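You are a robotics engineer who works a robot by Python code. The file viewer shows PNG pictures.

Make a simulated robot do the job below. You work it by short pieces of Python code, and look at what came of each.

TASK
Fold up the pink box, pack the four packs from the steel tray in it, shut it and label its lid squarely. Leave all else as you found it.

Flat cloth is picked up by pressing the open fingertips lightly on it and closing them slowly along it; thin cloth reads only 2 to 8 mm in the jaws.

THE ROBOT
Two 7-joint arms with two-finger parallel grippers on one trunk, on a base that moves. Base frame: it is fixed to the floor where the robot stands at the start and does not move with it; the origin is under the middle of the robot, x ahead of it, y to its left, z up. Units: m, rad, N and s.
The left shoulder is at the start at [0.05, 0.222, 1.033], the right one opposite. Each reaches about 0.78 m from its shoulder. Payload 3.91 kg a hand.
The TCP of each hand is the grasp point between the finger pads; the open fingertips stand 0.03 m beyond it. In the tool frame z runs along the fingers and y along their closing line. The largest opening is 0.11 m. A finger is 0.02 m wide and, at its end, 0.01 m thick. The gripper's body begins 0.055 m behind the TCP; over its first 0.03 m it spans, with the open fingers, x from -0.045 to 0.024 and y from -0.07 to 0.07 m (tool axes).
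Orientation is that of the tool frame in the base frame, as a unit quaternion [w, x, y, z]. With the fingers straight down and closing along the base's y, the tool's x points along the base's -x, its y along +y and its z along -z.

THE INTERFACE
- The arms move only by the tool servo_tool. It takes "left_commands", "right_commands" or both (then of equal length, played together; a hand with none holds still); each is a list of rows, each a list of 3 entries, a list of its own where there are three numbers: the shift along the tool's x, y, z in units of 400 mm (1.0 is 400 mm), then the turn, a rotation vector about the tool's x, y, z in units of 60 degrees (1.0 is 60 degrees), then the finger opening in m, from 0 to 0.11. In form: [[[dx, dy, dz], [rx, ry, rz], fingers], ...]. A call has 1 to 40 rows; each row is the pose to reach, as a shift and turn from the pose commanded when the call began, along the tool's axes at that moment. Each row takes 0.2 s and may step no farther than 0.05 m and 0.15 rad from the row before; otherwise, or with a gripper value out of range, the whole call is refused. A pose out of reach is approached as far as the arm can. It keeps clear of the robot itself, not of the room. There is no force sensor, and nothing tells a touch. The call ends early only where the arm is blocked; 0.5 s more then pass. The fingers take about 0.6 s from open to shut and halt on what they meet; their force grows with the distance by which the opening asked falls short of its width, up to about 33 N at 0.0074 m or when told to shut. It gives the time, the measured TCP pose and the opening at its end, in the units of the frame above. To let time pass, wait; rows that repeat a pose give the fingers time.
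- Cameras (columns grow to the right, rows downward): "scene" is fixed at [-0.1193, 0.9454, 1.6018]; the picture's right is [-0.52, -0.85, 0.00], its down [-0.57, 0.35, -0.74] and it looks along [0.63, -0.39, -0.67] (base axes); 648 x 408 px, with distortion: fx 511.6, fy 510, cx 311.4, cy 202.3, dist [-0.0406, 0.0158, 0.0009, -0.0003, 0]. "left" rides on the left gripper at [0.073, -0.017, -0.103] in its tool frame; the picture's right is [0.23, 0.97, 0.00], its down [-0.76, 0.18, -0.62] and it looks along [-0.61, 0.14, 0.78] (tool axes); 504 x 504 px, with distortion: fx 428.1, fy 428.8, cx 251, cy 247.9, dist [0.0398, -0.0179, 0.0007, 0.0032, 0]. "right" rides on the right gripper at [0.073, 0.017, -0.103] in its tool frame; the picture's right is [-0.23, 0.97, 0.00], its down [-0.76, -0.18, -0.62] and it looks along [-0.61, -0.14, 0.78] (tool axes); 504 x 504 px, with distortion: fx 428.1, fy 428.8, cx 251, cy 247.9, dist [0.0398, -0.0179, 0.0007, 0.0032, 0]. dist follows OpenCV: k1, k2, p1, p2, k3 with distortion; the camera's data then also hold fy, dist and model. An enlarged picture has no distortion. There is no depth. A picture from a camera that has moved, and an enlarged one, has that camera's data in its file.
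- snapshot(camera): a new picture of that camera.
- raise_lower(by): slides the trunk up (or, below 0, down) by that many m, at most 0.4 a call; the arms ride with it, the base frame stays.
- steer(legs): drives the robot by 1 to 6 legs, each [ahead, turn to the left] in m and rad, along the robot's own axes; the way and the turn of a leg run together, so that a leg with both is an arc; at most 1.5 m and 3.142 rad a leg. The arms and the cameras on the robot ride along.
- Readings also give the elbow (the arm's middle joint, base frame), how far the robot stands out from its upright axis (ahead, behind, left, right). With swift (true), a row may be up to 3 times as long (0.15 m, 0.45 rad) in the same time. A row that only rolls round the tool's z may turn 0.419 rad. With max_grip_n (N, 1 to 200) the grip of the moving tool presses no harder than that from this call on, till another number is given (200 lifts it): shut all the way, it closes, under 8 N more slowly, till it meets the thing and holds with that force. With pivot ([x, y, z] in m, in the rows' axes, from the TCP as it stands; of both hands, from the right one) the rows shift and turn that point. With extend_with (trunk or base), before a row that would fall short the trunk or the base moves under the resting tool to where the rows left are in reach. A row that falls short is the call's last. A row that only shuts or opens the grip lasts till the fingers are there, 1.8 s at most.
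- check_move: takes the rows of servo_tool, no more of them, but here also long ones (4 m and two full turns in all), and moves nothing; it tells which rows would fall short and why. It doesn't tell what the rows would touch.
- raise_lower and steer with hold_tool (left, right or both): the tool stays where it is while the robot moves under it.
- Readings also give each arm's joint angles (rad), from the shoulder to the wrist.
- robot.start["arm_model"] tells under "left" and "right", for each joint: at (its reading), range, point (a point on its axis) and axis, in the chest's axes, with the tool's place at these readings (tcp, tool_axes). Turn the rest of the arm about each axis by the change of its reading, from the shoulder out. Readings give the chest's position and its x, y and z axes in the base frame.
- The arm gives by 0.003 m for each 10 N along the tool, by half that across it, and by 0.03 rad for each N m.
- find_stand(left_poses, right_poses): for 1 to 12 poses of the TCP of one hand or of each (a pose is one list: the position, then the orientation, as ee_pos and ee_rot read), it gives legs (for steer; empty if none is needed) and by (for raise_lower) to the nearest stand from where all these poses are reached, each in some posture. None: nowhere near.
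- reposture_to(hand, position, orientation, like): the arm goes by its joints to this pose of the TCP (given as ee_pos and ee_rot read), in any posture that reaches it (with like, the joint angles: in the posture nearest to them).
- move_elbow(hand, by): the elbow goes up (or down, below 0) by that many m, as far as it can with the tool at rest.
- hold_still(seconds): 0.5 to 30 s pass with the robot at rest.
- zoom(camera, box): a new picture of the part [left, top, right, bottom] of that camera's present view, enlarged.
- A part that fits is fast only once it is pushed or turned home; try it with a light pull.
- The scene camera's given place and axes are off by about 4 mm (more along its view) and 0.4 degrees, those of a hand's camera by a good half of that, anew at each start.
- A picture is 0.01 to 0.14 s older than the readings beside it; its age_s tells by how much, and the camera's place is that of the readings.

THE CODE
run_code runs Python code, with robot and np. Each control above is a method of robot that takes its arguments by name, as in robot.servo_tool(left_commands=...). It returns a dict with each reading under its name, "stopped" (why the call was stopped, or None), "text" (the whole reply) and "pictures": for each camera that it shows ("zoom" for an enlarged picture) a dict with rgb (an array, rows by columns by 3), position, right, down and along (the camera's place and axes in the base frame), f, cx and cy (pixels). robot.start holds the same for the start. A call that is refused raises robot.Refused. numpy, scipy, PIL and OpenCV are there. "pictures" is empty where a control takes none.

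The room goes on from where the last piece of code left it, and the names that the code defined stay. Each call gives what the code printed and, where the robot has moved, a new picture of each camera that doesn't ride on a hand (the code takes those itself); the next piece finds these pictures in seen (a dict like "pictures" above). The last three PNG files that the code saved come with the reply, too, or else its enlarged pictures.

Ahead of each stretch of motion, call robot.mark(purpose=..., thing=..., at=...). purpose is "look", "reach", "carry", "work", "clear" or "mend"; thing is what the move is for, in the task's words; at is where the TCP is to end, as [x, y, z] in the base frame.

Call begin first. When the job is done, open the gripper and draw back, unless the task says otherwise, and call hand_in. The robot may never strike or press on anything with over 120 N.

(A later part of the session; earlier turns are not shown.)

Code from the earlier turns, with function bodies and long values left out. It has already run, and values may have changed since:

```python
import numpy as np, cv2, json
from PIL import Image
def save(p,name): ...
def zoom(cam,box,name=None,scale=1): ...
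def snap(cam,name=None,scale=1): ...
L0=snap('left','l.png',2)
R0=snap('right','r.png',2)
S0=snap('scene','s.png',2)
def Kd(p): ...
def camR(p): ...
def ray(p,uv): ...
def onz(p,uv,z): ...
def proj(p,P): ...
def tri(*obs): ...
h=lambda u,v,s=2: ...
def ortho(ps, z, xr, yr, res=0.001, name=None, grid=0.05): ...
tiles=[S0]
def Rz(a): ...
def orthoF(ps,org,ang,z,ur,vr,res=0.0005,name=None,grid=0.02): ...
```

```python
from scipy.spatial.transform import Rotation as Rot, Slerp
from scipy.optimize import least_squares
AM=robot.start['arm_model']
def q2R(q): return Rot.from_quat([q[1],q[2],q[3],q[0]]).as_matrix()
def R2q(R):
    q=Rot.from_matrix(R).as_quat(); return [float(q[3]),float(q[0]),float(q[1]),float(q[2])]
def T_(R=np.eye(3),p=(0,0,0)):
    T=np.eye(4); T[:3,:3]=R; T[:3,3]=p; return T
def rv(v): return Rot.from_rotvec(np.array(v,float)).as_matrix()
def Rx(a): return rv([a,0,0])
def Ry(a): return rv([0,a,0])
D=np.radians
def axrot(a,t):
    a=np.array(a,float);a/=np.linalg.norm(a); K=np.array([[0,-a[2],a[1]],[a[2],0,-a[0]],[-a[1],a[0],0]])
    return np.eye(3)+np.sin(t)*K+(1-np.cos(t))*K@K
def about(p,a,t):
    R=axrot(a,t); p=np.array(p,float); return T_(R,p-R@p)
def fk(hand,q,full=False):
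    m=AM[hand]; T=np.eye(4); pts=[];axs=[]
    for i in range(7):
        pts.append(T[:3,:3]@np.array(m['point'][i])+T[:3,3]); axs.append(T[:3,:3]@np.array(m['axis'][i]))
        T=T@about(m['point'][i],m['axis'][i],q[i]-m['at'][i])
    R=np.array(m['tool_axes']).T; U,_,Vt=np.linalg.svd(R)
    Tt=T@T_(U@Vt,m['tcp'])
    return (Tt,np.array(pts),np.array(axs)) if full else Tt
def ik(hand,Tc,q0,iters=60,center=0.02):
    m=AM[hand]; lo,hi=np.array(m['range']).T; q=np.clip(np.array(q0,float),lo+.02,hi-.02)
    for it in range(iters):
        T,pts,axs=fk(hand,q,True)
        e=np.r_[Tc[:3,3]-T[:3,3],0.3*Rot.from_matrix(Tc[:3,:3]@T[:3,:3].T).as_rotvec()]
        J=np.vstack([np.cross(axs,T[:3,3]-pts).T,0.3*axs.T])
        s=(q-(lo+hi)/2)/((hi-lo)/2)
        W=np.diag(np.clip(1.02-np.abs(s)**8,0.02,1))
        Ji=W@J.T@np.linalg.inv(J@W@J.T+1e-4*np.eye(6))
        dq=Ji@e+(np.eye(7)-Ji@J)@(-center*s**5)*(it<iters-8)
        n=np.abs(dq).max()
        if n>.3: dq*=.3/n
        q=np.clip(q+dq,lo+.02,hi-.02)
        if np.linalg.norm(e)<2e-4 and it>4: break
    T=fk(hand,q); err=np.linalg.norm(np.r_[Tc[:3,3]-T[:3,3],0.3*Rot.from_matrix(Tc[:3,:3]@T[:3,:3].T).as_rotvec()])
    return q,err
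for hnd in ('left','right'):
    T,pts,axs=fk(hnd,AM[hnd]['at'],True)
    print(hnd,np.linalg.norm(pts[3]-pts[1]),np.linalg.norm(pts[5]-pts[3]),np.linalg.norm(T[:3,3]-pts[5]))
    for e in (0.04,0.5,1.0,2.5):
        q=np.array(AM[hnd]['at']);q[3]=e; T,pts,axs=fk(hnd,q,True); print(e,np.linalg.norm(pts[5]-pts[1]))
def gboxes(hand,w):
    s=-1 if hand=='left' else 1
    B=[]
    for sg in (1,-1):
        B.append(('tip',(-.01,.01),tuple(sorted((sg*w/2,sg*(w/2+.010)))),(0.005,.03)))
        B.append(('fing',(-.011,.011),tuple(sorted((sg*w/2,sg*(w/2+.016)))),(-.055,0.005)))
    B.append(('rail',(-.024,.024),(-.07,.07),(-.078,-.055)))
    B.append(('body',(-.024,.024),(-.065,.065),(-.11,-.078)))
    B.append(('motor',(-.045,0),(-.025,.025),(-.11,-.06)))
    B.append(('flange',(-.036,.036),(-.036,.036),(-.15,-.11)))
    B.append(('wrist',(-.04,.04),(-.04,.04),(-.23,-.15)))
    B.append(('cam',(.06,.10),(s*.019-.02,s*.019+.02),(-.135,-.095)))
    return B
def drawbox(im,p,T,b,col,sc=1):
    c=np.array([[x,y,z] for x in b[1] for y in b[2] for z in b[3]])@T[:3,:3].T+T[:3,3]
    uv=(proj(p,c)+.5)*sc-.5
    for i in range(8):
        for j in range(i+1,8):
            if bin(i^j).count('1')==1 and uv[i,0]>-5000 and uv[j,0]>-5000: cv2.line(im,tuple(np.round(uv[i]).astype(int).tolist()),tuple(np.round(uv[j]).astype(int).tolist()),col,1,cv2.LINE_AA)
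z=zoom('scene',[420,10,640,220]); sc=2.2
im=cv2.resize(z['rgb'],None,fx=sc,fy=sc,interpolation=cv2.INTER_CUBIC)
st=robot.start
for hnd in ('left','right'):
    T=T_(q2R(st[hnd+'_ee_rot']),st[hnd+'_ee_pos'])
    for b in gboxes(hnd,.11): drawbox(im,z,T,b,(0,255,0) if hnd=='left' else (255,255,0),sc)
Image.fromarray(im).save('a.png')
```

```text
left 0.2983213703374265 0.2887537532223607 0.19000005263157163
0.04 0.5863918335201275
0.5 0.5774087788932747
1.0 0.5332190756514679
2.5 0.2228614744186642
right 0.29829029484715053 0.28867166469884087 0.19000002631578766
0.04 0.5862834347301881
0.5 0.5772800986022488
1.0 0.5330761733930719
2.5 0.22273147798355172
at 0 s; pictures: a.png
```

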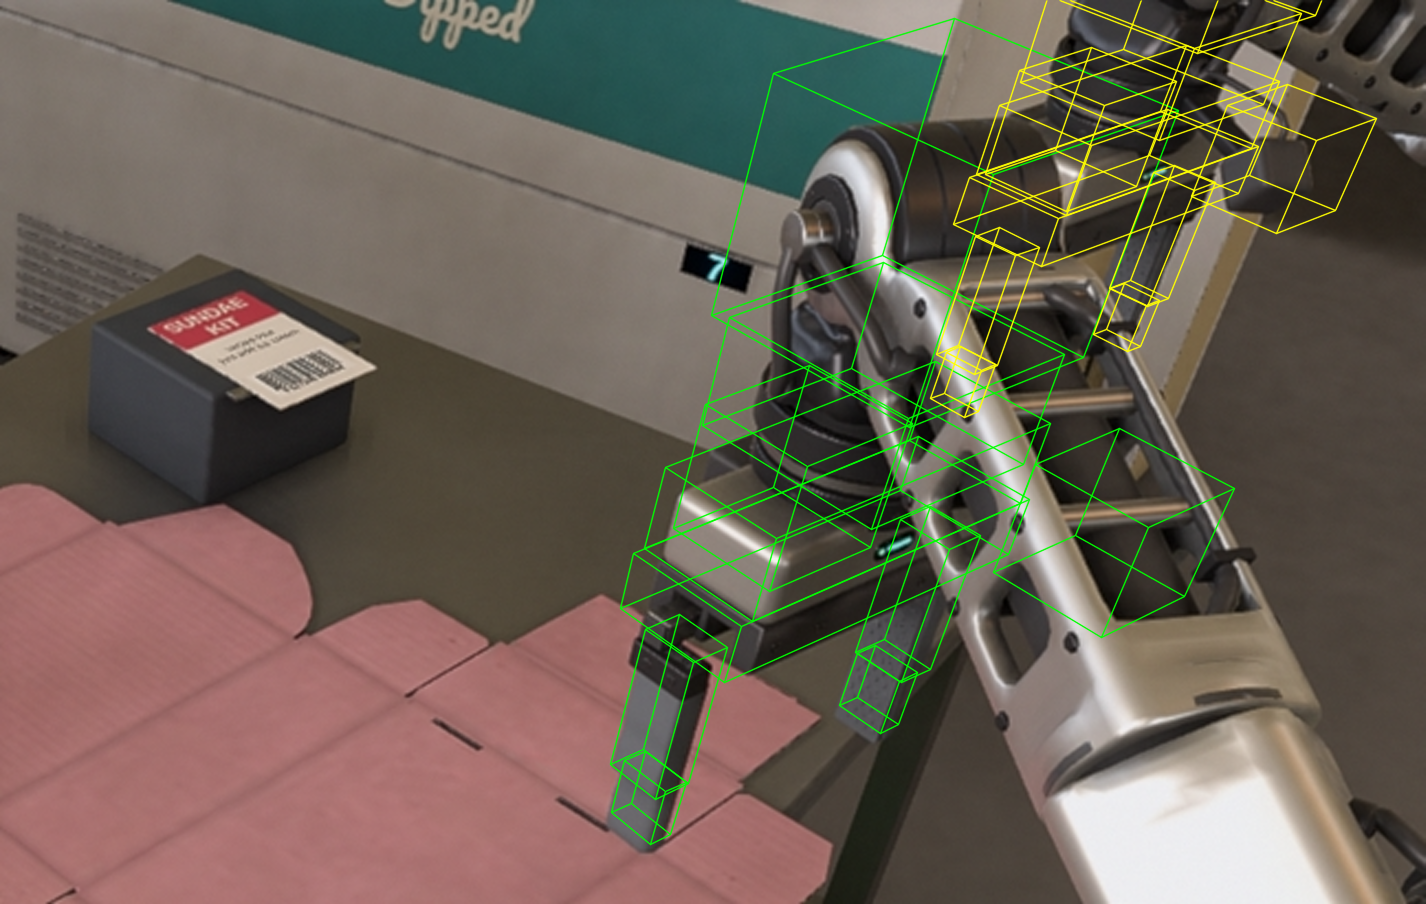

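```python
ZT=0.889
print('table edge (left cam)',[onz(L0,h(*u),ZT) for u in [(1005,188),(775,205)]])
print('table edge (right cam)',[onz(R0,h(*u),ZT) for u in [(228,272),(440,135),(650,5),(498,612)]])
print('scene',[onz(S0,h(*u),ZT) for u in [(626,812),(820,585),(727,133),(950,225),(5,548),(400,305)]])
ortho([S0,L0],ZT,(0.1,0.95),(-0.15,1.15),0.001,'o.png');
zc=zoom('scene',[160,165,260,245],'a.png',1.8)
zd=zoom('scene',[500,290,648,408],'b.png',1.8)
```

```text
table edge (left cam) [array([0.244 , 0.5629, 0.889 ]), array([0.2683, 0.4827, 0.889 ])]
table edge (right cam) [array([ 0.4383, -0.1006,  0.889 ]), array([ 0.4089, -0.0086,  0.889 ]), array([0.387 , 0.0659, 0.889 ]), array([ 0.6417, -0.0433,  0.889 ])]
scene [array([0.1789, 0.7598, 0.889 ]), array([0.2662, 0.5069, 0.889 ]), array([0.9955, 0.0789, 0.889 ]), array([ 0.6349, -0.0194,  0.889 ]), array([0.6861, 1.1127, 0.889 ]), array([0.8447, 0.6607, 0.889 ])]
at 0 s; pictures: o.png, a.png, b.png
```

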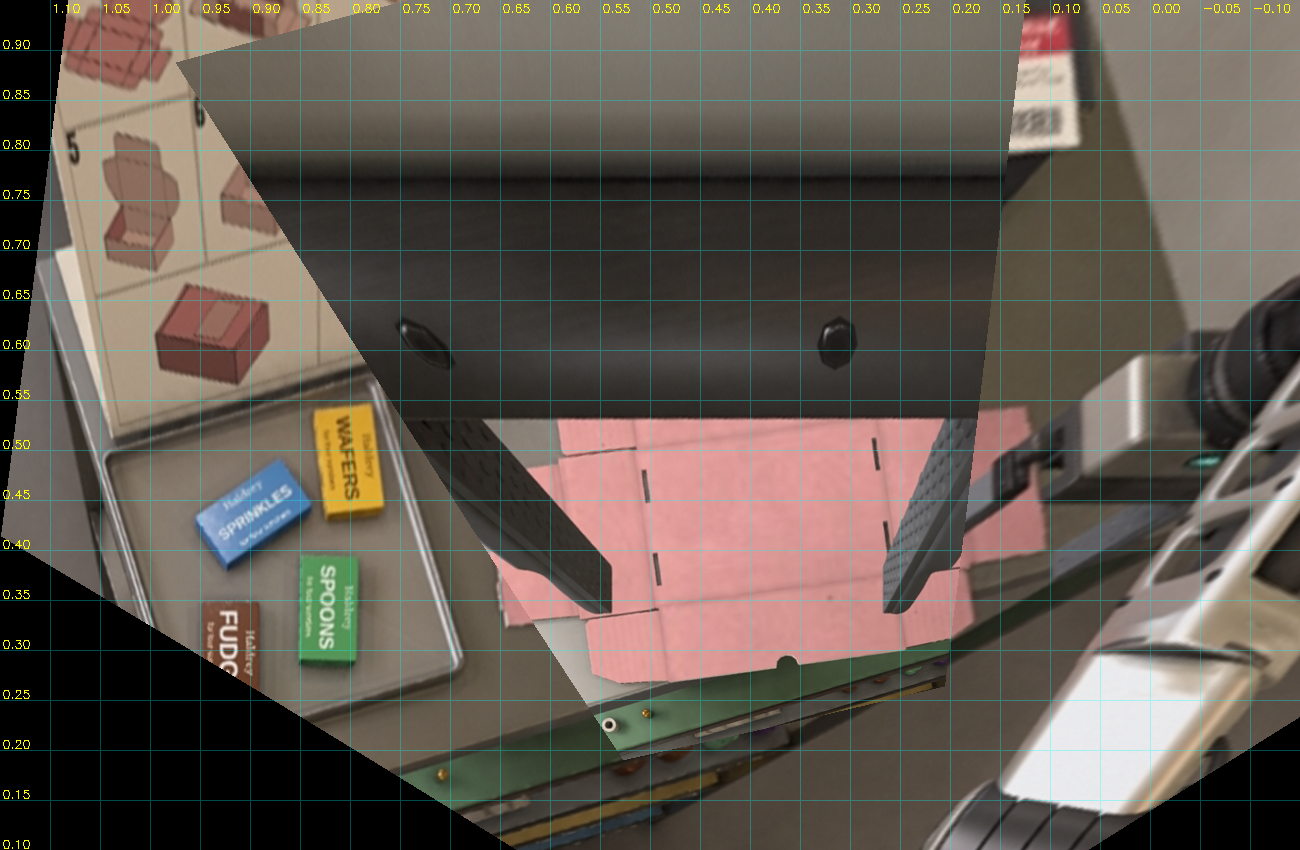

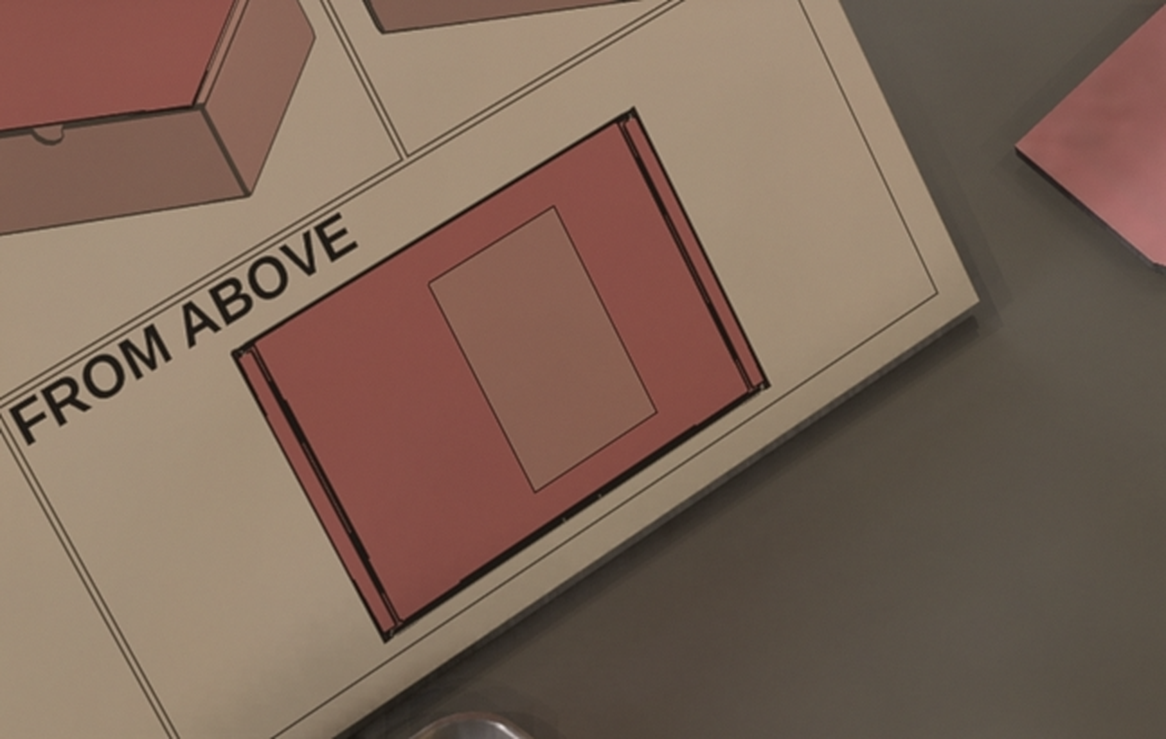

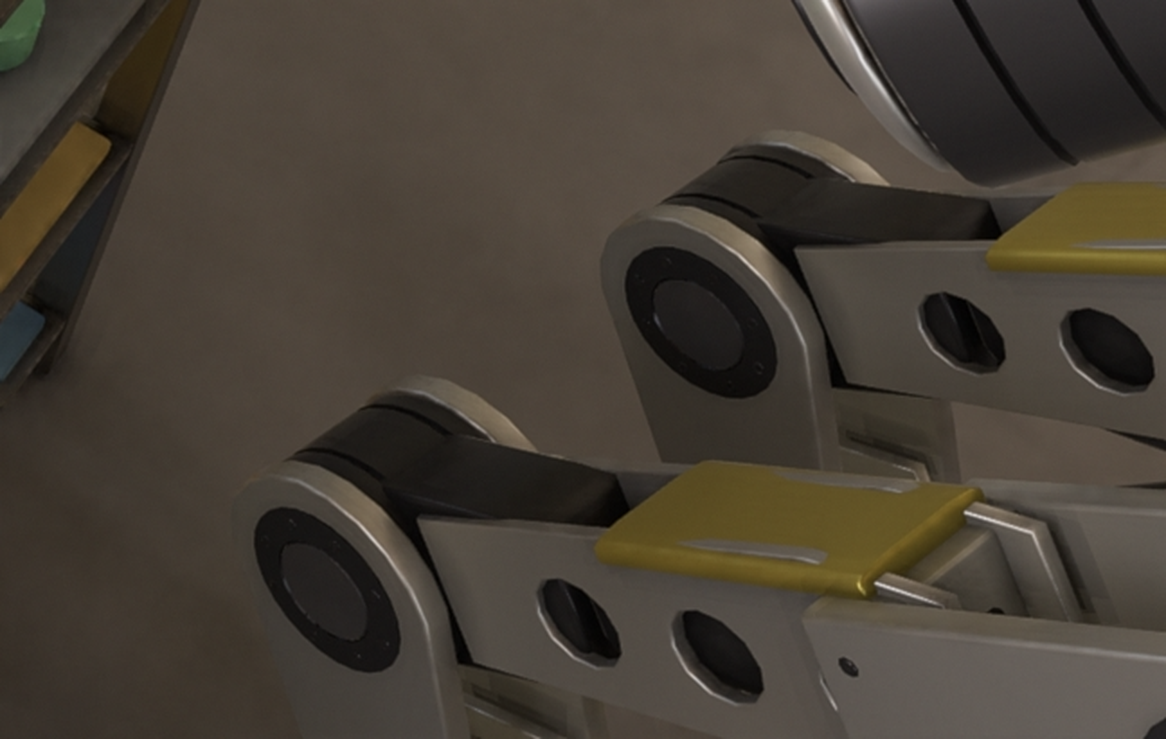

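```python
def res(x):
    a=proj(zd,[x[0],x[1],x[2]])[0]-h(372,420,1.8); b=proj(zd,[x[0],-x[1],x[2]])[0]-h(745,172,1.8); return np.r_[a,b]
r=least_squares(res,[.2,.1,.5]); print('knee',r.x,r.fun)
src=np.float32([[232,352],[634,106],[770,384],[385,642]]); dst=np.float32([[121,78],[-121,78],[-121,-78],[121,-78]])
H=cv2.getPerspectiveTransform(src,dst)
print(cv2.perspectiveTransform(np.float32([[[428,284],[555,206],[657,412],[535,492]]]),H))
# label on dispenser: corners in c6 picture
z6=zoom('scene',[320,60,425,130])
for zz in (0.94,0.95,0.96,0.97):
    c=[onz(z6,h(*u,1.6),zz) for u in [(326,227),(536,146),(829,315),(618,406)]]
    print(zz,c,np.linalg.norm(c[0]-c[1]),np.linalg.norm(c[1]-c[2]),np.linalg.norm(c[2]-c[3]),np.linalg.norm(c[3]-c[0]))
b=[onz(z6,h(*u,1.6),ZT) for u in [(194,455),(450,615),(764,478)]]; print(b)
for bb,u in zip(b,[(203,215),(468,385),(793,245)]):
    o,v=ray(z6,h(*u,1.6)); t=np.dot(bb[:2]-o[:2],v[:2])/np.dot(v[:2],v[:2]); print(o+t*v)
def tool(zdir,ydir=None,xdir=None):
    z=np.array(zdir,float); z/=np.linalg.norm(z)
    if ydir is not None:
        y=np.array(ydir,float); y-=z*(y@z); y/=np.linalg.norm(y); x=np.cross(y,z)
    else:
        x=np.array(xdir,float); x-=z*(x@z); x/=np.linalg.norm(x); y=np.cross(z,x)
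    return np.stack([x,y,z],1)
dn=R2q(tool([0,0,-1],[0,1,0]))
for pl,pr in [([[0.46,0.55,0.95]],[[0.5,0.25,0.95]]),([[0.56,0.55,0.95]],[[0.6,0.25,0.95]]),([[0.62,0.55,0.95]],[[0.68,0.25,0.95]]),([[0.68,0.55,0.95]],[[0.74,0.25,0.95]])]:
    r=robot.find_stand(left_poses=[p+dn for p in pl],right_poses=[p+dn for p in pr]); print(r if r is None else r.get('text'))
```

```text
knee [0.1905 0.1198 0.4402] [ 0.7951  1.1659 -0.8524 -1.25  ]
[[[ 18.8186  56.7142]
  [-58.7665  56.4119]
  [-58.4312 -57.7826]
  [ 18.4536 -57.4356]]]
0.94 [array([0.8501, 0.2251, 0.94  ]), array([0.8572, 0.1461, 0.94  ]), array([0.7377, 0.1354, 0.94  ]), array([0.7299, 0.2141, 0.94  ])] 0.0793596603701908 0.11995246461402283 0.07902677648019105 0.12065281419107916
0.95 [array([0.8354, 0.236 , 0.95  ]), array([0.8424, 0.1581, 0.95  ]), array([0.7247, 0.1477, 0.95  ]), array([0.7171, 0.2251, 0.95  ])] 0.07816051167919365 0.11813994626083424 0.07783265776637731 0.11882971334201482
0.96 [array([0.8208, 0.2469, 0.96  ]), array([0.8277, 0.1702, 0.96  ]), array([0.7118, 0.1599, 0.96  ]), array([0.7043, 0.2362, 0.96  ])] 0.07696136298819659 0.11632742790764553 0.07663853905256357 0.1170066124929504
0.97 [array([0.8061, 0.2577, 0.97  ]), array([0.8129, 0.1823, 0.97  ]), array([0.6988, 0.1722, 0.97  ]), array([0.6914, 0.2472, 0.97  ])] 0.0757622142971993 0.11451490955445685 0.07544442033875004 0.11518351164388606
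[array([0.8371, 0.2764, 0.889 ]), array([0.733 , 0.2628, 0.889 ]), array([0.743 , 0.1465, 0.889 ])]
[0.8372 0.2765 0.9645]
[0.7332 0.263  0.9599]
[0.7433 0.1469 0.9621]
legs: [[0.0, -1.571], [-0.225, 0.0], [0.0, 1.833]]
by: 0.1
legs: None
by: None
legs: None
by: None
legs: None
by: None
at 0 s; pictures: scene, 049_zoom.png
```

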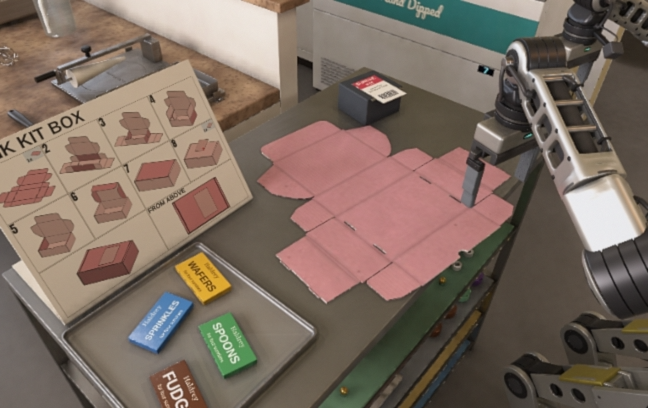

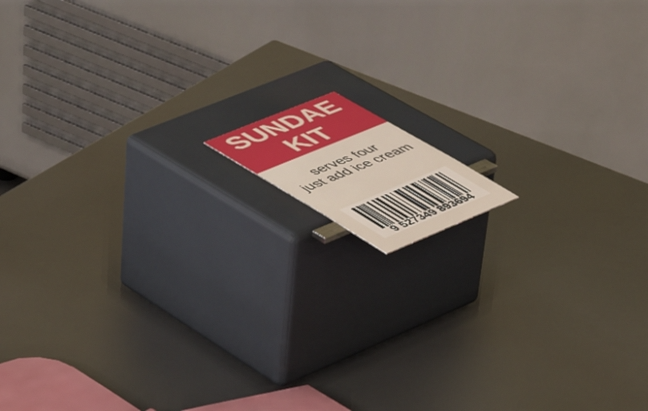

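```python
def drive(legs,p=(0,0,0)):
    x,y,t=p
    for a,d in legs:
        if abs(d)<1e-9: x+=a*np.cos(t); y+=a*np.sin(t)
        else: x+=a/d*(np.sin(t+d)-np.sin(t)); y+=-a/d*(np.cos(t+d)-np.cos(t))
        t+=d
    return np.array([x,y,t])
ta=D(16.3); n=np.array([np.cos(ta),np.sin(ta),0]); tl=np.array([-np.sin(ta),np.cos(ta),0]); E0=n@np.array([0.2683,0.4827,0])
c=np.array([0.43,0.386,0]); print('box centre from edge',n@c-E0,'along',tl@c)
dq=R2q(tool([0,0,-1],tl))
for d in (0.12,0.16,0.2,0.24,0.28,0.32):
    pl=n*(E0+d)+tl*(tl@c+0.2)+[0,0,.95]; pr=pl-tl*0.4
    r=robot.find_stand(left_poses=[list(pl)+dq],right_poses=[list(pr)+dq])
    if r.get('legs') is not None:
        s=drive(r['legs']); print(d,r['legs'],r['by'],s,'edge dist',E0-n[:2]@s[:2])
    else: print(d,None)
```

```text
box centre from edge 0.12806004495974754 along 0.2497981578664834
0.12 [[0.0, -1.571], [-0.15, 0.0], [0.0, 1.833]] 0.0 [0.    0.15  0.262] edge dist 0.35086425177529024
0.16 [[0.0, -1.571], [-0.225, 0.0], [0.0, 1.833]] 0.0 [0.    0.225 0.262] edge dist 0.3297995875464319
0.2 [[0.0, -1.571], [-0.225, 0.0], [0.0, 1.833]] 0.1 [0.    0.225 0.262] edge dist 0.3297995875464319
0.24 [[0.0, -1.571], [-0.225, 0.0], [0.0, 1.833]] 0.1 [0.    0.225 0.262] edge dist 0.3297995875464319
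0.28 None
0.32 None
at 0 s; pictures: scene
```

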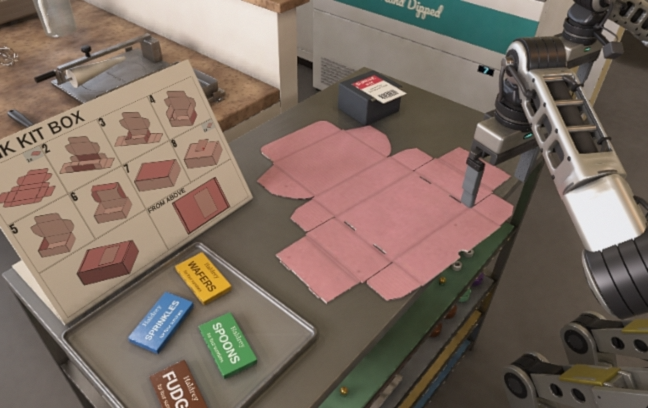

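```python
def Tr(x,y=None,z=None): return T_(np.eye(3),x if y is None else (x,y,z))
def inv(T): return np.linalg.inv(T)
MIR=np.diag([1,-1,1,1.])
def mirror(T): return MIR@T@MIR
def interp(A,B,s):
    r=Rot.from_matrix(A[:3,:3].T@B[:3,:3]).as_rotvec()
    return T_(A[:3,:3]@rv(r*s),A[:3,3]*(1-s)+B[:3,3]*s)
HU=0.077; EV=0.117
# left-side poses in box frame (origin: floor centre, top face of the board)
def F_front(a): return about([-HU,0,0],[0,1,0],a)
def F_back(a): return about([HU,0,0],[0,-1,0],a)
def F_ear(e): return about([0,EV,0],[1,0,0],e)
G_fe=T_(tool([1,0,0],xdir=[0,-1,0]),[-0.145,0.150,-0.001])
def G_be(g,tip=(0.118,0.160)):
    z=np.array([-np.sin(g),-np.cos(g),0]); return T_(tool(z,xdir=[-np.cos(g),np.sin(g),0]),np.array([tip[0],tip[1],-0.001])-0.03*z)
def seq():
    S=[]
    for a in (0,30,60,90,118,90): S.append(('fw%d'%a,F_front(D(a))@G_fe))
    for e in (45,90,118): S.append(('fe%d'%e,F_front(D(90))@F_ear(D(e))@G_fe))
    tilt=about([-0.052,0,0],[0,-1,0],D(22))
    S.append(('via',Tr(0,0.1,0.1)@F_front(D(90))@F_ear(D(45))@G_fe))
    g=G_be(D(35))
    S.append(('be',tilt@F_ear(D(25))@g))
    for a,e in ((45,15),(70,0),(90,0),(118,0),(90,0),(90,45),(90,90),(90,115)): S.append(('bw%d/%d'%(a,e),F_back(D(a))@F_ear(D(e))@g))
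    return S
def trial(d,ch,verbose=False):
    B=Tr(d+0.052,0,0.891-ch)
    q=np.array(AM['left']['at']); T0=fk('left',q); out=[]
    lo,hi=np.array(AM['left']['range']).T
    for nm,G in seq():
        T1=B@G
        for s in np.linspace(0,1,7)[1:]: q,err=ik('left',interp(T0,T1,s),q,25,0.05)
        T0=T1; _,pts,_=fk('left',q,True)
        mg=np.minimum(q-lo,hi-q)
        out.append((nm,err,mg.min()))
        if verbose: print('%9s'%nm,'%.4f'%err,q.round(2),'mg %.2f j%d'%(mg.min(),mg.argmin()+1),'elb',pts[3].round(2),'wr',pts[5].round(2))
    return out
for d,ch in ((0.37,1.15),(0.42,1.15),(0.37,1.22)):
    print(d,ch); trial(d,ch,True)
```

```text
0.37 1.15
      fw0 0.0705 [-0.37  0.75 -1.02  2.32 -1.57 -1.18  2.98] mg 0.02 j7 elb [-0.02  0.41 -0.22] wr [ 0.09  0.15 -0.26]
     fw30 0.1194 [-0.65  0.32 -0.57  2.49 -0.69 -1.12  2.15] mg 0.02 j4 elb [-0.11  0.31 -0.24] wr [ 0.12  0.14 -0.2 ]
     fw60 0.0578 [-0.08 -0.38 -0.31  2.49 -0.6  -1.99  1.31] mg 0.02 j2 elb [ 0.05  0.11 -0.27] wr [ 0.25  0.13 -0.07]
     fw90 0.3216 [ 0.6  -0.38  0.07  2.24 -1.54 -1.99  0.6 ] mg 0.02 j2 elb [ 0.22  0.11 -0.22] wr [0.34 0.19 0.04]
    fw118 0.3430 [ 0.93 -0.38  0.63  1.89 -1.94 -1.99  0.49] mg 0.02 j2 elb [ 0.28  0.12 -0.16] wr [0.42 0.3  0.03]
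     fw90 0.3216 [ 0.6  -0.38  0.07  2.24 -1.54 -1.99  0.6 ] mg 0.02 j2 elb [ 0.22  0.11 -0.22] wr [0.34 0.19 0.04]
     fe45 0.3127 [ 0.64 -0.38  0.12  2.16 -1.45 -1.99 -0.1 ] mg 0.02 j2 elb [ 0.23  0.11 -0.21] wr [0.36 0.19 0.03]
     fe90 0.3166 [ 0.63 -0.38  0.08  2.09 -1.4  -1.99 -0.79] mg 0.02 j2 elb [ 0.23  0.11 -0.21] wr [0.37 0.18 0.03]
    fe118 0.3245 [ 0.6  -0.38  0.02  2.08 -1.41 -1.99 -1.24] mg 0.02 j2 elb [ 0.22  0.11 -0.22] wr [0.38 0.16 0.02]
      via 0.2397 [ 1.21 -0.38  0.66  2.16 -1.79 -1.99 -0.56] mg 0.02 j2 elb [ 0.32  0.12 -0.08] wr [0.32 0.32 0.13]
       be 0.0022 [ 1.71  0.    2.53  0.6  -1.84 -1.99 -0.93] mg 0.02 j6 elb [0.35 0.23 0.02] wr [ 0.61  0.32 -0.06]
  bw45/15 0.0000 [ 1.68 -0.11  2.33  0.87 -1.6  -1.9  -1.53] mg 0.11 j6 elb [0.35 0.2  0.02] wr [ 0.58  0.33 -0.1 ]
   bw70/0 0.0000 [ 1.72 -0.14  2.33  1.02 -1.56 -1.89 -2.12] mg 0.12 j6 elb [0.35 0.19 0.03] wr [ 0.56  0.34 -0.1 ]
   bw90/0 0.0000 [ 1.83 -0.26  2.32  1.4  -1.46 -1.79 -2.59] mg 0.14 j2 elb [0.34 0.16 0.06] wr [ 0.5   0.34 -0.09]
  bw118/0 0.0845 [ 1.61 -0.38  1.99  1.77 -0.92 -1.99 -2.98] mg 0.02 j2 elb [0.33 0.13 0.  ] wr [ 0.4   0.38 -0.11]
   bw90/0 0.0000 [ 1.83 -0.26  2.32  1.4  -1.46 -1.79 -2.59] mg 0.14 j2 elb [0.34 0.16 0.06] wr [ 0.5   0.34 -0.09]
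  bw90/45 0.0537 [ 2.13 -0.38  2.55  2.17 -0.9  -1.43 -2.58] mg 0.02 j2 elb [0.3  0.12 0.13] wr [ 0.33  0.31 -0.09]
  bw90/90 0.3937 [ 2.31 -0.38  2.55  2.49  0.22 -1.17 -2.34] mg 0.02 j2 elb [0.27 0.12 0.18] wr [ 0.25  0.3  -0.05]
 bw90/115 0.9135 [ 2.05 -0.38  2.55  2.12  2.79 -1.72 -2.98] mg 0.02 j2 elb [0.31 0.12 0.11] wr [ 0.34  0.3  -0.11]
0.42 1.15
      fw0 0.0395 [-0.6   0.37 -0.53  2.28 -1.57 -0.64  2.98] mg 0.02 j7 elb [-0.09  0.32 -0.24] wr [ 0.14  0.15 -0.26]
     fw30 0.0618 [-0.41  0.2  -0.48  2.49 -0.49 -1.22  2.01] mg 0.02 j4 elb [-0.05  0.27 -0.28] wr [ 0.18  0.14 -0.16]
     fw60 0.0278 [ 0.11 -0.38 -0.2   2.48 -0.52 -1.99  1.33] mg 0.02 j2 elb [ 0.1   0.11 -0.27] wr [ 0.27  0.15 -0.04]
     fw90 0.2876 [ 0.7  -0.38  0.24  2.08 -1.35 -1.99  0.73] mg 0.02 j2 elb [ 0.24  0.12 -0.2 ] wr [0.38 0.22 0.03]
    fw118 0.3152 [ 1.09 -0.38  0.89  1.71 -1.79 -1.99  0.69] mg 0.02 j2 elb [ 0.31  0.13 -0.12] wr [0.45 0.34 0.01]
     fw90 0.2876 [ 0.7  -0.38  0.24  2.08 -1.35 -1.99  0.73] mg 0.02 j2 elb [ 0.24  0.12 -0.2 ] wr [0.38 0.22 0.03]
     fe45 0.2704 [ 0.74 -0.38  0.27  1.98 -1.25 -1.99  0.05] mg 0.02 j2 elb [ 0.25  0.12 -0.19] wr [0.4  0.22 0.03]
     fe90 0.2696 [ 0.73 -0.38  0.23  1.91 -1.18 -1.99 -0.63] mg 0.02 j2 elb [ 0.25  0.12 -0.19] wr [0.42 0.2  0.02]
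    fe118 0.2789 [ 0.71 -0.38  0.18  1.9  -1.18 -1.99 -1.09] mg 0.02 j2 elb [ 0.25  0.11 -0.2 ] wr [0.42 0.19 0.02]
      via 0.2184 [ 1.27 -0.38  0.78  1.97 -1.63 -1.99 -0.37] mg 0.02 j2 elb [ 0.32  0.12 -0.07] wr [0.37 0.34 0.12]
       be 0.0324 [ 1.62  0.05  2.46  0.36 -1.7  -1.99 -0.78] mg 0.02 j6 elb [ 0.35  0.25 -0.  ] wr [ 0.62  0.32 -0.05]
  bw45/15 0.0079 [ 1.42  0.1   1.76  0.18 -0.89 -1.92 -1.12] mg 0.08 j6 elb [ 0.34  0.27 -0.05] wr [ 0.62  0.33 -0.1 ]
   bw70/0 0.0001 [ 1.48 -0.01  1.97  0.47 -1.1  -1.95 -1.78] mg 0.06 j6 elb [ 0.35  0.24 -0.03] wr [ 0.61  0.34 -0.1 ]
   bw90/0 0.0000 [ 1.7  -0.21  2.19  1.09 -1.31 -1.82 -2.38] mg 0.18 j6 elb [0.34 0.18 0.03] wr [ 0.55  0.34 -0.09]
  bw118/0 0.0022 [ 1.69 -0.38  2.12  1.52 -1.01 -1.85 -2.98] mg 0.02 j2 elb [0.33 0.13 0.02] wr [ 0.47  0.34 -0.11]
   bw90/0 0.0000 [ 1.71 -0.2   2.22  1.09 -1.35 -1.8  -2.39] mg 0.20 j2 elb [0.34 0.18 0.03] wr [ 0.55  0.34 -0.09]
  bw90/45 0.0379 [ 2.09 -0.38  2.55  1.97 -0.93 -1.34 -2.46] mg 0.02 j2 elb [0.3  0.12 0.12] wr [ 0.39  0.3  -0.09]
  bw90/90 0.4301 [ 2.3  -0.38  2.55  2.49  0.28 -1.02 -2.31] mg 0.02 j2 elb [0.27 0.12 0.17] wr [ 0.25  0.3  -0.05]
 bw90/115 0.8578 [ 2.01 -0.38  2.55  2.13  2.4  -1.81 -2.98] mg 0.02 j2 elb [0.31 0.12 0.1 ] wr [ 0.34  0.31 -0.12]
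0.37 1.22
      fw0 0.1334 [-0.16  0.75 -1.26  2.05 -1.57 -1.34  2.98] mg 0.02 j7 elb [ 0.02  0.41 -0.23] wr [ 0.09  0.15 -0.33]
     fw30 0.0001 [-0.7   0.31 -0.51  2.49 -0.75 -0.88  2.32] mg 0.02 j4 elb [-0.12  0.3  -0.23] wr [ 0.12  0.15 -0.2 ]
     fw60 0.0250 [-0.23 -0.05 -0.36  2.49 -0.29 -1.83  1.73] mg 0.02 j4 elb [ 0.    0.2  -0.29] wr [ 0.22  0.15 -0.12]
     fw90 0.1932 [ 0.28 -0.38  0.07  2.2  -0.93 -1.99  0.98] mg 0.02 j2 elb [ 0.15  0.11 -0.26] wr [ 0.34  0.18 -0.06]
    fw118 0.3086 [ 0.74 -0.38  0.61  1.81 -1.59 -1.99  0.7 ] mg 0.02 j2 elb [ 0.25  0.12 -0.2 ] wr [ 0.43  0.29 -0.05]
     fw90 0.1932 [ 0.28 -0.38  0.07  2.2  -0.93 -1.99  0.98] mg 0.02 j2 elb [ 0.15  0.11 -0.26] wr [ 0.34  0.18 -0.06]
     fe45 0.1787 [ 0.34 -0.38  0.08  2.1  -0.87 -1.99  0.27] mg 0.02 j2 elb [ 0.16  0.11 -0.25] wr [ 0.37  0.18 -0.06]
     fe90 0.1688 [ 0.34 -0.38  0.02  2.03 -0.81 -1.99 -0.4 ] mg 0.02 j2 elb [ 0.16  0.11 -0.25] wr [ 0.38  0.16 -0.07]
    fe118 0.1676 [ 0.32 -0.38 -0.03  2.02 -0.79 -1.99 -0.83] mg 0.02 j2 elb [ 0.15  0.11 -0.26] wr [ 0.38  0.14 -0.08]
      via 0.2357 [ 0.94 -0.38  0.59  2.21 -1.52 -1.99 -0.44] mg 0.02 j2 elb [ 0.29  0.12 -0.15] wr [0.33 0.3  0.07]
       be 0.0001 [ 1.47  0.04  2.38  0.37 -1.63 -1.97 -0.9 ] mg 0.04 j6 elb [ 0.34  0.25 -0.04] wr [ 0.61  0.32 -0.13]
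  bw45/15 0.0000 [ 1.46 -0.07  2.22  0.69 -1.42 -1.87 -1.52] mg 0.14 j6 elb [ 0.34  0.22 -0.04] wr [ 0.58  0.33 -0.17]
   bw70/0 0.0000 [ 1.5  -0.12  2.22  0.87 -1.39 -1.86 -2.12] mg 0.14 j6 elb [ 0.35  0.2  -0.03] wr [ 0.56  0.34 -0.17]
   bw90/0 0.0000 [ 1.61 -0.26  2.24  1.29 -1.31 -1.78 -2.62] mg 0.14 j2 elb [0.34 0.16 0.  ] wr [ 0.5   0.34 -0.16]
  bw118/0 0.0813 [ 1.34 -0.38  1.87  1.65 -0.69 -1.99 -2.98] mg 0.02 j2 elb [ 0.32  0.13 -0.07] wr [ 0.4   0.39 -0.18]
   bw90/0 0.0000 [ 1.61 -0.26  2.24  1.29 -1.31 -1.78 -2.62] mg 0.14 j2 elb [ 0.34  0.16 -0.  ] wr [ 0.5   0.34 -0.16]
  bw90/45 0.0473 [ 1.88 -0.38  2.55  2.06 -0.75 -1.47 -2.67] mg 0.02 j2 elb [0.32 0.12 0.07] wr [ 0.34  0.3  -0.16]
  bw90/90 0.4496 [ 1.99 -0.38  2.55  2.49  0.56 -1.29 -2.41] mg 0.02 j2 elb [0.31 0.12 0.1 ] wr [ 0.23  0.3  -0.11]
 bw90/115 0.9394 [ 1.88 -0.38  2.55  2.15  2.84 -1.9  -2.98] mg 0.02 j2 elb [0.32 0.12 0.07] wr [ 0.31  0.31 -0.15]
at 0 s; pictures: none, as the robot has not moved
```

```python
KIN={}
for hnd in ('left','right'):
    T0,pts,axs=fk(hnd,np.zeros(7),True); print(hnd,'\n',pts.round(3),'\n',axs.round(3),'\n',T0.round(3))
    KIN[hnd]=dict(T0=T0,pts=pts,axs=axs/np.linalg.norm(axs,axis=1)[:,None],lo=np.array(AM[hnd]['range'])[:,0],hi=np.array(AM[hnd]['range'])[:,1])
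```

```text
left 
 [[ 0.05   0.158  0.   ]
 [ 0.05   0.222  0.   ]
 [ 0.05   0.222 -0.089]
 [ 0.07   0.222 -0.298]
 [ 0.05   0.222 -0.39 ]
 [ 0.05   0.222 -0.586]
 [ 0.05   0.222 -0.641]] 
 [[ 0. -1.  0.]
 [ 1.  0. -0.]
 [-0.  0.  1.]
 [ 0. -1.  0.]
 [ 0.  0.  1.]
 [ 0. -1. -0.]
 [ 0. -0.  1.]] 
 [[-1.    -0.    -0.     0.05 ]
 [-0.     1.     0.     0.222]
 [ 0.     0.    -1.    -0.776]
 [ 0.     0.     0.     1.   ]]
right 
 [[ 0.05  -0.158  0.   ]
 [ 0.05  -0.222  0.   ]
 [ 0.05  -0.222 -0.089]
 [ 0.07  -0.222 -0.298]
 [ 0.05  -0.222 -0.39 ]
 [ 0.05  -0.222 -0.586]
 [ 0.05  -0.222 -0.641]] 
 [[ 0. -1.  0.]
 [-1.  0.  0.]
 [-0. -0. -1.]
 [ 0. -1.  0.]
 [-0. -0. -1.]
 [ 0. -1.  0.]
 [-0. -0. -1.]] 
 [[-1.    -0.    -0.     0.05 ]
 [-0.     1.    -0.    -0.222]
 [ 0.    -0.    -1.    -0.776]
 [ 0.     0.     0.     1.   ]]
at 0 s; pictures: none, as the robot has not moved
```

```python
SH=np.array([0.05,0.2222,0]); LO=KIN['left']['lo']; HI=KIN['left']['hi']; R0t=np.diag([-1,1,-1.])
UA=np.array([0.02,0,-0.2976]); FA=np.array([-0.02,0,-0.288])
PSI=np.radians(np.arange(-180,180,4.))
def wrap(a): return (a+np.pi)%(2*np.pi)-np.pi
def aik(Tc):
    """left-arm solutions (N,7), elbow positions, margins; Tc in chest frame"""
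    W=Tc[:3,3]-0.19*Tc[:3,2]-SH; L=np.linalg.norm(W)
    a,b=np.linalg.norm(UA),np.linalg.norm(FA); c=(L*L-a*a-b*b)/(2*a*b)
    if abs(c)>1: return np.zeros((0,7)),np.zeros((0,3)),np.zeros(0)
    q4=np.arccos(c)+np.arctan2(.02,.2976)+np.arctan2(.02,.288)
    W0=UA+Ry(-q4)@FA; w0=W0/np.linalg.norm(W0); w=W/L
    ax=np.cross(w0,w); Ra=rv(ax/(np.linalg.norm(ax)+1e-12)*np.arccos(np.clip(w0@w,-1,1)))
    Rs=Rot.from_rotvec(PSI[:,None]*w).as_matrix()@Ra
    e=Rot.from_matrix(Rs).as_euler('YXZ')
    Rw=np.transpose(Rs@Ry(-q4),(0,2,1))@(Tc[:3,:3]@R0t.T)
    f=Rot.from_matrix(Rw).as_euler('ZYZ')
    Q=[];E=[]
    for s in (e,np.stack([e[:,0]+np.pi,np.pi-e[:,1],e[:,2]+np.pi],1)):
        for t in (f,np.stack([f[:,0]+np.pi,-f[:,1],f[:,2]+np.pi],1)):
            Q.append(wrap(np.stack([-s[:,0],s[:,1],s[:,2],np.full(len(s),q4),t[:,0],-t[:,1],t[:,2]],1))); E.append(Rs@UA+SH)
    Q=np.vstack(Q);E=np.vstack(E); mg=np.minimum(Q-LO,HI-Q).min(1)
    return Q,E,mg
import warnings; warnings.filterwarnings('ignore')
Q,E,mg=aik(fk('left',AM['left']['at'])); print(Q[np.abs(Q-AM['left']['at']).sum(1).argmin()],AM['left']['at'])
def plan(Ts,q0=None,minm=0.03,verbose=True,names=None):
    cost=None;prev=None;back=[];sets=[]
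    for i,T in enumerate(Ts):
        Q,E,mg=aik(T); ok=(mg>minm)&(E[:,1]>0.2)
        if not ok.any():
            print('  unreachable at',i,names[i] if names else '',mg.max() if len(mg) else None); continue
        Q,E,mg=Q[ok],E[ok],mg[ok]; node=0.02/(mg+0.02)*0.1
        if prev is None:
            cost=node+(0 if q0 is None else ((Q-q0)**2).sum(1)*50); back.append(None)
        else:
            C=cost[:,None]+((prev[:,None]-Q[None])**2).sum(2); back.append(C.argmin(0)); cost=C.min(0)+node
        prev=Q; sets.append((i,Q,E,mg))
    k=cost.argmin(); path=[]
    for (i,Q,E,mg),b in zip(sets[::-1],back[::-1]):
        path.append((i,Q[k],E[k],mg[k]))
        if b is not None: k=b[k]
    path=path[::-1]; jump=0
    for n_,(i,q,e,m) in enumerate(path):
        if n_: jump=max(jump,np.abs(q-path[n_-1][1]).max())
        if verbose and (names is None or names[i]):
            print('%9s'%(names[i] if names else i),q.round(2),'mg %.2f'%m,'jump %.2f'%jump,'elb',e.round(2)); jump=0
    return path
def dense(S,n=4):
    Ts=[S[0][1]];names=[S[0][0]]
    for (na,A),(nb,B) in zip(S[:-1],S[1:]):
        for k in range(1,n+1): Ts.append(interp(A,B,k/n)); names.append(nb if k==n else '')
    return Ts,names
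for d,ch in ((0.37,1.2),(0.45,1.2)):
    print(d,ch)
    Ts,names=dense([(a,Tr(d+0.052,0,0.891-ch)@G) for a,G in seq()])
    plan(Ts,names=names)
```

```text
[ 0.428   2.1766  0.158   1.9247  2.3531 -1.8909  0.4   ] [0.42115, 2.15339, 0.18082, 1.9251, 2.34276, -1.90799, 0.41818]
0.37 1.2
  unreachable at 4 fw30 -0.04352371091278462
  unreachable at 5  -0.09612201389533181
  unreachable at 6  -0.11954911084887199
  unreachable at 7  -0.11077567953522172
  unreachable at 8 fw60 -0.0710998334321924
  unreachable at 9  0.006860931652978852
      fw0 [-0.85  0.15 -0.36  2.12  0.8   0.49  0.65] mg 0.30 jump 0.00 elb [-0.16  0.26 -0.21]
     fw90 [ 0.9   0.72 -1.01  2.18  1.2  -1.9   2.83] mg 0.11 jump 2.08 elb [ 0.24  0.41 -0.14]
    fw118 [ 1.18  0.61 -1.3   1.64  1.68 -1.89  2.63] mg 0.12 jump 0.15 elb [ 0.29  0.38 -0.09]
     fw90 [ 1.13  0.8  -1.27  2.18  1.31 -1.72  2.89] mg 0.12 jump 0.15 elb [ 0.25  0.42 -0.09]
     fe45 [ 1.23  0.75 -1.36  2.08  1.34 -1.66  2.07] mg 0.34 jump 0.21 elb [ 0.27  0.41 -0.07]
     fe90 [ 1.23  0.66 -1.36  2.01  1.33 -1.68  1.31] mg 0.33 jump 0.19 elb [ 0.28  0.39 -0.08]
    fe118 [ 1.23  0.61 -1.36  2.    1.32 -1.69  0.86] mg 0.31 jump 0.11 elb [ 0.29  0.38 -0.08]
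      via [ 1.23  1.02 -0.99  2.12  1.57 -1.91  1.83] mg 0.10 jump 0.26 elb [ 0.21  0.47 -0.05]
       be [ 1.22  0.34 -0.84  0.47  1.82 -1.95 -0.41] mg 0.06 jump 0.80 elb [ 0.32  0.31 -0.09]
  bw45/15 [ 1.01  0.45 -0.7   0.75  1.78 -1.76 -0.75] mg 0.25 jump 0.10 elb [ 0.29  0.34 -0.13]
   bw70/0 [ 0.86  0.45 -0.45  0.92  1.63 -1.78 -1.17] mg 0.23 jump 0.11 elb [ 0.27  0.34 -0.16]
   bw90/0 [ 0.63  0.53 -0.32  1.33  1.58 -1.6  -1.28] mg 0.40 jump 0.12 elb [ 0.22  0.37 -0.2 ]
  bw118/0 [ 0.3   0.43 -0.01  1.68  1.39 -1.47 -1.62] mg 0.54 jump 0.10 elb [ 0.15  0.35 -0.25]
   bw90/0 [ 0.59  0.37 -0.08  1.33  1.36 -1.78 -1.3 ] mg 0.23 jump 0.10 elb [ 0.22  0.33 -0.22]
  bw90/45 [ 0.08  0.27  0.03  2.09  0.86 -1.34 -0.55] mg 0.42 jump 0.23 elb [ 0.09  0.3  -0.28]
  bw90/90 [-0.04  0.02 -0.43  2.26 -0.36 -1.32  0.36] mg 0.25 jump 0.33 elb [ 0.06  0.22 -0.3 ]
 bw90/115 [ 0.21 -0.01 -0.75  2.01 -0.74 -1.69  0.92] mg 0.31 jump 0.17 elb [ 0.13  0.21 -0.29]
0.45 1.2
  unreachable at 40 be None
  unreachable at 41  None
  unreachable at 42  None
  unreachable at 43  None
  unreachable at 44 bw45/15 None
  unreachable at 45  None
  unreachable at 46  None
  unreachable at 47  None
  unreachable at 48 bw70/0 None
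  unreachable at 49  None
  unreachable at 50  None
      fw0 [-0.64 -0.06 -0.22  2.05  0.71  0.22  0.7 ] mg 0.34 jump 0.00 elb [-0.11  0.2  -0.25]
     fw30 [-0.25  0.42 -0.57  2.41 -0.48 -1.16  2.33] mg 0.10 jump 1.90 elb [-0.    0.33 -0.27]
     fw60 [ 0.43  0.55 -0.69  2.32  0.36 -1.86  2.48] mg 0.15 jump 0.23 elb [ 0.17  0.37 -0.23]
     fw90 [ 0.96  0.59 -0.96  1.85  1.13 -1.91  2.6 ] mg 0.10 jump 0.22 elb [ 0.27  0.38 -0.14]
    fw118 [ 1.27  0.43 -1.31  1.19  1.61 -1.94  2.37] mg 0.07 jump 0.19 elb [ 0.32  0.33 -0.08]
     fw90 [ 1.2   0.69 -1.28  1.85  1.31 -1.69  2.67] mg 0.31 jump 0.19 elb [ 0.28  0.4  -0.08]
     fe45 [ 1.29  0.64 -1.37  1.74  1.35 -1.64  1.85] mg 0.37 jump 0.21 elb [ 0.29  0.38 -0.07]
     fe90 [ 1.29  0.55 -1.36  1.66  1.34 -1.65  1.08] mg 0.36 jump 0.20 elb [ 0.3   0.36 -0.07]
    fe118 [ 1.28  0.51 -1.35  1.66  1.32 -1.66  0.62] mg 0.34 jump 0.11 elb [ 0.31  0.35 -0.07]
      via [ 1.28  0.84 -1.01  1.77  1.44 -1.94  1.64] mg 0.07 jump 0.27 elb [ 0.26  0.43 -0.05]
   bw90/0 [ 0.99  0.4  -0.5   0.73  1.59 -1.59 -1.53] mg 0.41 jump 1.52 elb [ 0.29  0.33 -0.14]
  bw118/0 [ 0.59  0.44 -0.2   1.28  1.45 -1.39 -1.74] mg 0.62 jump 0.19 elb [ 0.22  0.35 -0.21]
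   bw90/0 [ 0.94  0.26 -0.09  0.73  1.2  -1.74 -1.56] mg 0.27 jump 0.19 elb [ 0.29  0.3  -0.15]
  bw90/45 [ 0.33  0.16  0.04  1.77  0.8  -1.37 -0.68] mg 0.56 jump 0.37 elb [ 0.16  0.27 -0.27]
  bw90/90 [ 0.21  0.03 -0.39  1.99 -0.25 -1.28  0.39] mg 0.43 jump 0.30 elb [ 0.13  0.22 -0.29]
 bw90/115 [ 0.43 -0.02 -0.68  1.74 -0.59 -1.6   0.97] mg 0.38 jump 0.17 elb [ 0.19  0.2  -0.26]
at 0 s; pictures: none, as the robot has not moved
```

```python
def tipPose(R,tip,side=0,w=0):
    """pose whose fingertip (centre, or the pad's end of finger +y/-y) is at tip"""
    return T_(R,np.array(tip,float)-R@np.array([0,side*w/2,0.03]))
Bt0=T_(Rz(D(-8.4)),[0.128,0,0]); Bt1=Tr(0.04,0,0)
def Gw(cam,v=-0.06,r=0.038): return tipPose(tool([1,0,0],xdir=[0,cam,0]),[-HU-r,v,-0.001])
def seqR(cam):
    S=[]
    S.append(('pin30',Bt0@F_front(D(30))@Gw(cam)))
    S.append(('60',interp(Bt0,Bt1,.3)@F_front(D(60))@Gw(cam)))
    S.append(('90',interp(Bt0,Bt1,.7)@F_front(D(90))@Gw(cam)))
    S.append(('118',Bt1@F_front(D(118))@Gw(cam)))
    S.append(('90',Bt1@F_front(D(90))@Gw(cam,r=0.004)))
    S.append(('tilt',Bt1@about([-0.04,0,0],[0,-1,0],D(20))@F_front(D(90))@Gw(cam,r=0.004)))
    S.append(('hold',Bt1@Tr(0.05,0.03,0)@F_front(D(90))@Gw(cam,r=0.0)))
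    return S
def fork(az,inc,a,tip=(0.225,0.115),w=0.11):
    z=np.array([np.cos(az)*np.cos(inc),-np.sin(az)*np.cos(inc),-np.sin(inc)])
    R=tool(z,ydir=[0,0,1])
    if R[0,0]<0: R=R@Rz(np.pi)
    side=-1 if R[2,1]>0 else 1
    return F_back(a)@tipPose(R,[tip[0],tip[1],0],side,w)
def seqL():
    S=[('in',Bt1@Tr(0,0,0.015)@fork(D(60),D(8),0))]
    for a,az in ((20,62),(45,75),(70,90),(90,100),(105,100)): S.append(('b%d'%a,Bt1@fork(D(az),D(0),D(a),w=0.03)))
    g=G_be(D(40))
    for a,e in ((70,0),(90,0),(115,0),(90,0),(90,45),(90,90),(90,115)): S.append(('bw%d/%d'%(a,e),Bt1@F_back(D(a))@F_ear(D(e))@g))
    return S
def run(S,d,ch,right=False,q0=None):
    Ts,names=dense([(a,Tr(d,0,0.891-ch)@G) for a,G in S])
    if right: Ts=[mirror(T) for T in Ts]
    return plan(Ts,names=names,q0=q0)
for d,ch in ((0.40,1.15),):
    for cam in (-1,1):
        print('R',d,ch,cam); run(seqR(cam),d,ch,True)
    print('L'); run(seqL(),d,ch)
```

```text
R 0.4 1.15 -1
    pin30 [ 1.55  0.15 -2.08  2.21  0.46 -1.91  0.73] mg 0.10 jump 0.00 elb [ 0.35  0.25 -0.02]
       60 [ 1.54  0.41 -1.68  2.19  0.98 -1.65  0.31] mg 0.32 jump 0.16 elb [ 0.33  0.32 -0.01]
       90 [ 1.4   0.45 -1.38  1.89  1.46 -1.73 -0.11] mg 0.28 jump 0.14 elb [ 0.32  0.34 -0.04]
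      118 [ 1.37  0.35 -1.39  1.46  1.82 -1.87 -0.4 ] mg 0.13 jump 0.12 elb [ 0.33  0.3  -0.05]
       90 [ 1.31  0.48 -1.41  1.99  1.38 -1.69 -0.1 ] mg 0.31 jump 0.15 elb [ 0.31  0.34 -0.07]
     tilt [ 1.21  0.5  -1.47  2.23  0.92 -1.74  0.07] mg 0.27 jump 0.13 elb [ 0.3   0.35 -0.09]
     hold [ 1.31  0.35 -1.39  1.72  1.34 -1.7  -0.23] mg 0.31 jump 0.14 elb [ 0.33  0.3  -0.07]
R 0.4 1.15 1
    pin30 [ 1.55  0.15 -2.08  2.21 -2.68  1.91  0.73] mg 0.10 jump 0.00 elb [ 0.35  0.25 -0.02]
       60 [ 1.54  0.41 -1.68  2.19 -2.16  1.65  0.31] mg 0.32 jump 0.16 elb [ 0.33  0.32 -0.01]
       90 [ 1.4   0.45 -1.38  1.89 -1.68  1.73 -0.11] mg 0.28 jump 0.14 elb [ 0.32  0.34 -0.04]
      118 [ 1.37  0.35 -1.39  1.46 -1.32  1.87 -0.4 ] mg 0.13 jump 0.12 elb [ 0.33  0.3  -0.05]
       90 [ 1.31  0.48 -1.41  1.99 -1.77  1.69 -0.1 ] mg 0.31 jump 0.15 elb [ 0.31  0.34 -0.07]
     tilt [ 1.21  0.5  -1.47  2.23 -2.22  1.74  0.07] mg 0.27 jump 0.13 elb [ 0.3   0.35 -0.09]
     hold [ 1.31  0.35 -1.39  1.72 -1.8   1.7  -0.23] mg 0.31 jump 0.14 elb [ 0.33  0.3  -0.07]
L
       in [ 1.46  0.57 -2.01  0.95  0.55  0.74 -0.53] mg 0.55 jump 0.00 elb [ 0.31  0.37 -0.04]
      b20 [ 1.18  0.52 -1.68  0.74  0.51  1.04 -0.97] mg 0.70 jump 0.14 elb [ 0.3   0.35 -0.1 ]
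      b45 [ 1.28  0.54 -1.71  0.72  0.37  1.3  -1.23] mg 0.68 jump 0.07 elb [ 0.3   0.36 -0.08]
      b70 [ 1.43  0.72 -1.74  1.04  0.13  1.26 -1.51] mg 0.74 jump 0.08 elb [ 0.28  0.4  -0.04]
      b90 [ 1.54  0.92 -1.77  1.42 -0.06  1.05 -1.73] mg 0.80 jump 0.10 elb [ 0.25  0.45 -0.01]
     b105 [ 1.53  1.06 -1.79  1.65 -0.06  0.91 -2.02] mg 0.78 jump 0.08 elb [ 0.21  0.47 -0.01]
   bw70/0 [ 1.23  0.59 -1.15  0.87  2.14 -1.61 -1.17] mg 0.40 jump 2.83 elb [ 0.3   0.37 -0.08]
   bw90/0 [ 0.91  0.7  -0.69  1.33  1.8  -1.48 -1.18] mg 0.53 jump 0.14 elb [ 0.25  0.4  -0.13]
  bw115/0 [ 0.5   0.63 -0.24  1.7   1.48 -1.38 -1.37] mg 0.62 jump 0.12 elb [ 0.18  0.39 -0.2 ]
   bw90/0 [ 0.75  0.4  -0.16  1.33  1.36 -1.82 -1.18] mg 0.18 jump 0.12 elb [ 0.25  0.33 -0.19]
  bw90/45 [ 0.3   0.27 -0.    2.08  0.81 -1.58 -0.41] mg 0.43 jump 0.23 elb [ 0.15  0.3  -0.27]
  bw90/90 [ 0.23  0.04 -0.44  2.26 -0.23 -1.66  0.36] mg 0.25 jump 0.29 elb [ 0.14  0.22 -0.29]
 bw90/115 [ 0.46 -0.   -0.74  2.02 -0.53 -1.93  0.88] mg 0.07 jump 0.14 elb [ 0.19  0.21 -0.26]
at 0 s; pictures: none, as the robot has not moved
```

```python
stand=n*(E0-0.40)+tl*0.25
hd=np.arctan2(stand[1],stand[0])-np.pi; dist=np.linalg.norm(stand[:2])
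legs=[[0,float(hd)],[-float(dist),0],[0,float(ta-hd)]]; print(legs,drive(legs))
robot.mark(purpose='reach',thing='pink box',at=[0.30,0.33,1.0])
r=robot.steer(legs=legs); print(r['text'])
if r['stopped'] is None:
    r=robot.raise_lower(by=0.115); print(r['text'])
last=r
L1=snap('left','l.png',2); R1=snap('right','r.png',2)
```

```text
[[0, -1.2582893136800926], [-0.25009816056490963, 0], [0, 1.5427779817551683]] [-0.0769  0.238   0.2845]
time: 8.8
left_ee_pos: [0.0514, 0.6664, 1.1114]
left_ee_rot: [0.0, -0.155, 0.988, 0.0]
left_grip_width: 0.1101
left_joint angles: [0.424, 2.152, 0.18, 1.927, 2.342, -1.908, 0.419]
left_elbow: [-0.2162, 0.6849, 1.1929]
right_ee_pos: [0.3056, 0.3724, 1.096]
right_ee_rot: [-0.001, -0.153, 0.988, -0.001]
right_grip_width: 0.11
right_joint angles: [1.979, 0.091, -1.25, 1.274, -1.253, 2.011, -1.819]
right_elbow: [0.3031, 0.1153, 1.1552]
trunk travel left (down, up): [-0.275, 0.207]
robot x, y, heading: [-0.0723, 0.2368, 0.304]
stands out: [0.448, 0.293, 0.541, 0.298]
chest position: [-0.0732, 0.236, 1.0326]
chest axes: [[0.9529, 0.3032, -0.0001], [-0.3032, 0.9529, 0.0002], [0.0001, -0.0002, 1.0]]
time: 10.8
left_ee_pos: [0.0504, 0.6674, 1.2264]
left_ee_rot: [0.0, -0.155, 0.988, -0.001]
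left_grip_width: 0.1101
left_joint angles: [0.426, 2.149, 0.178, 1.93, 2.34, -1.908, 0.421]
left_elbow: [-0.2188, 0.6843, 1.3068]
right_ee_pos: [0.3063, 0.3725, 1.2091]
right_ee_rot: [-0.001, -0.153, 0.988, -0.001]
right_grip_width: 0.11
right_joint angles: [1.974, 0.093, -1.248, 1.279, -1.257, 2.009, -1.817]
right_elbow: [0.3036, 0.1139, 1.2708]
trunk travel left (down, up): [-0.39, 0.092]
robot x, y, heading: [-0.0723, 0.2368, 0.306]
stands out: [0.448, 0.293, 0.542, 0.299]
chest position: [-0.0732, 0.2359, 1.1495]
chest axes: [[0.9529, 0.3032, -0.0001], [-0.3032, 0.9529, 0.0], [0.0001, 0.0001, 1.0]]
at 11 s; pictures: scene, l.png, r.png
```

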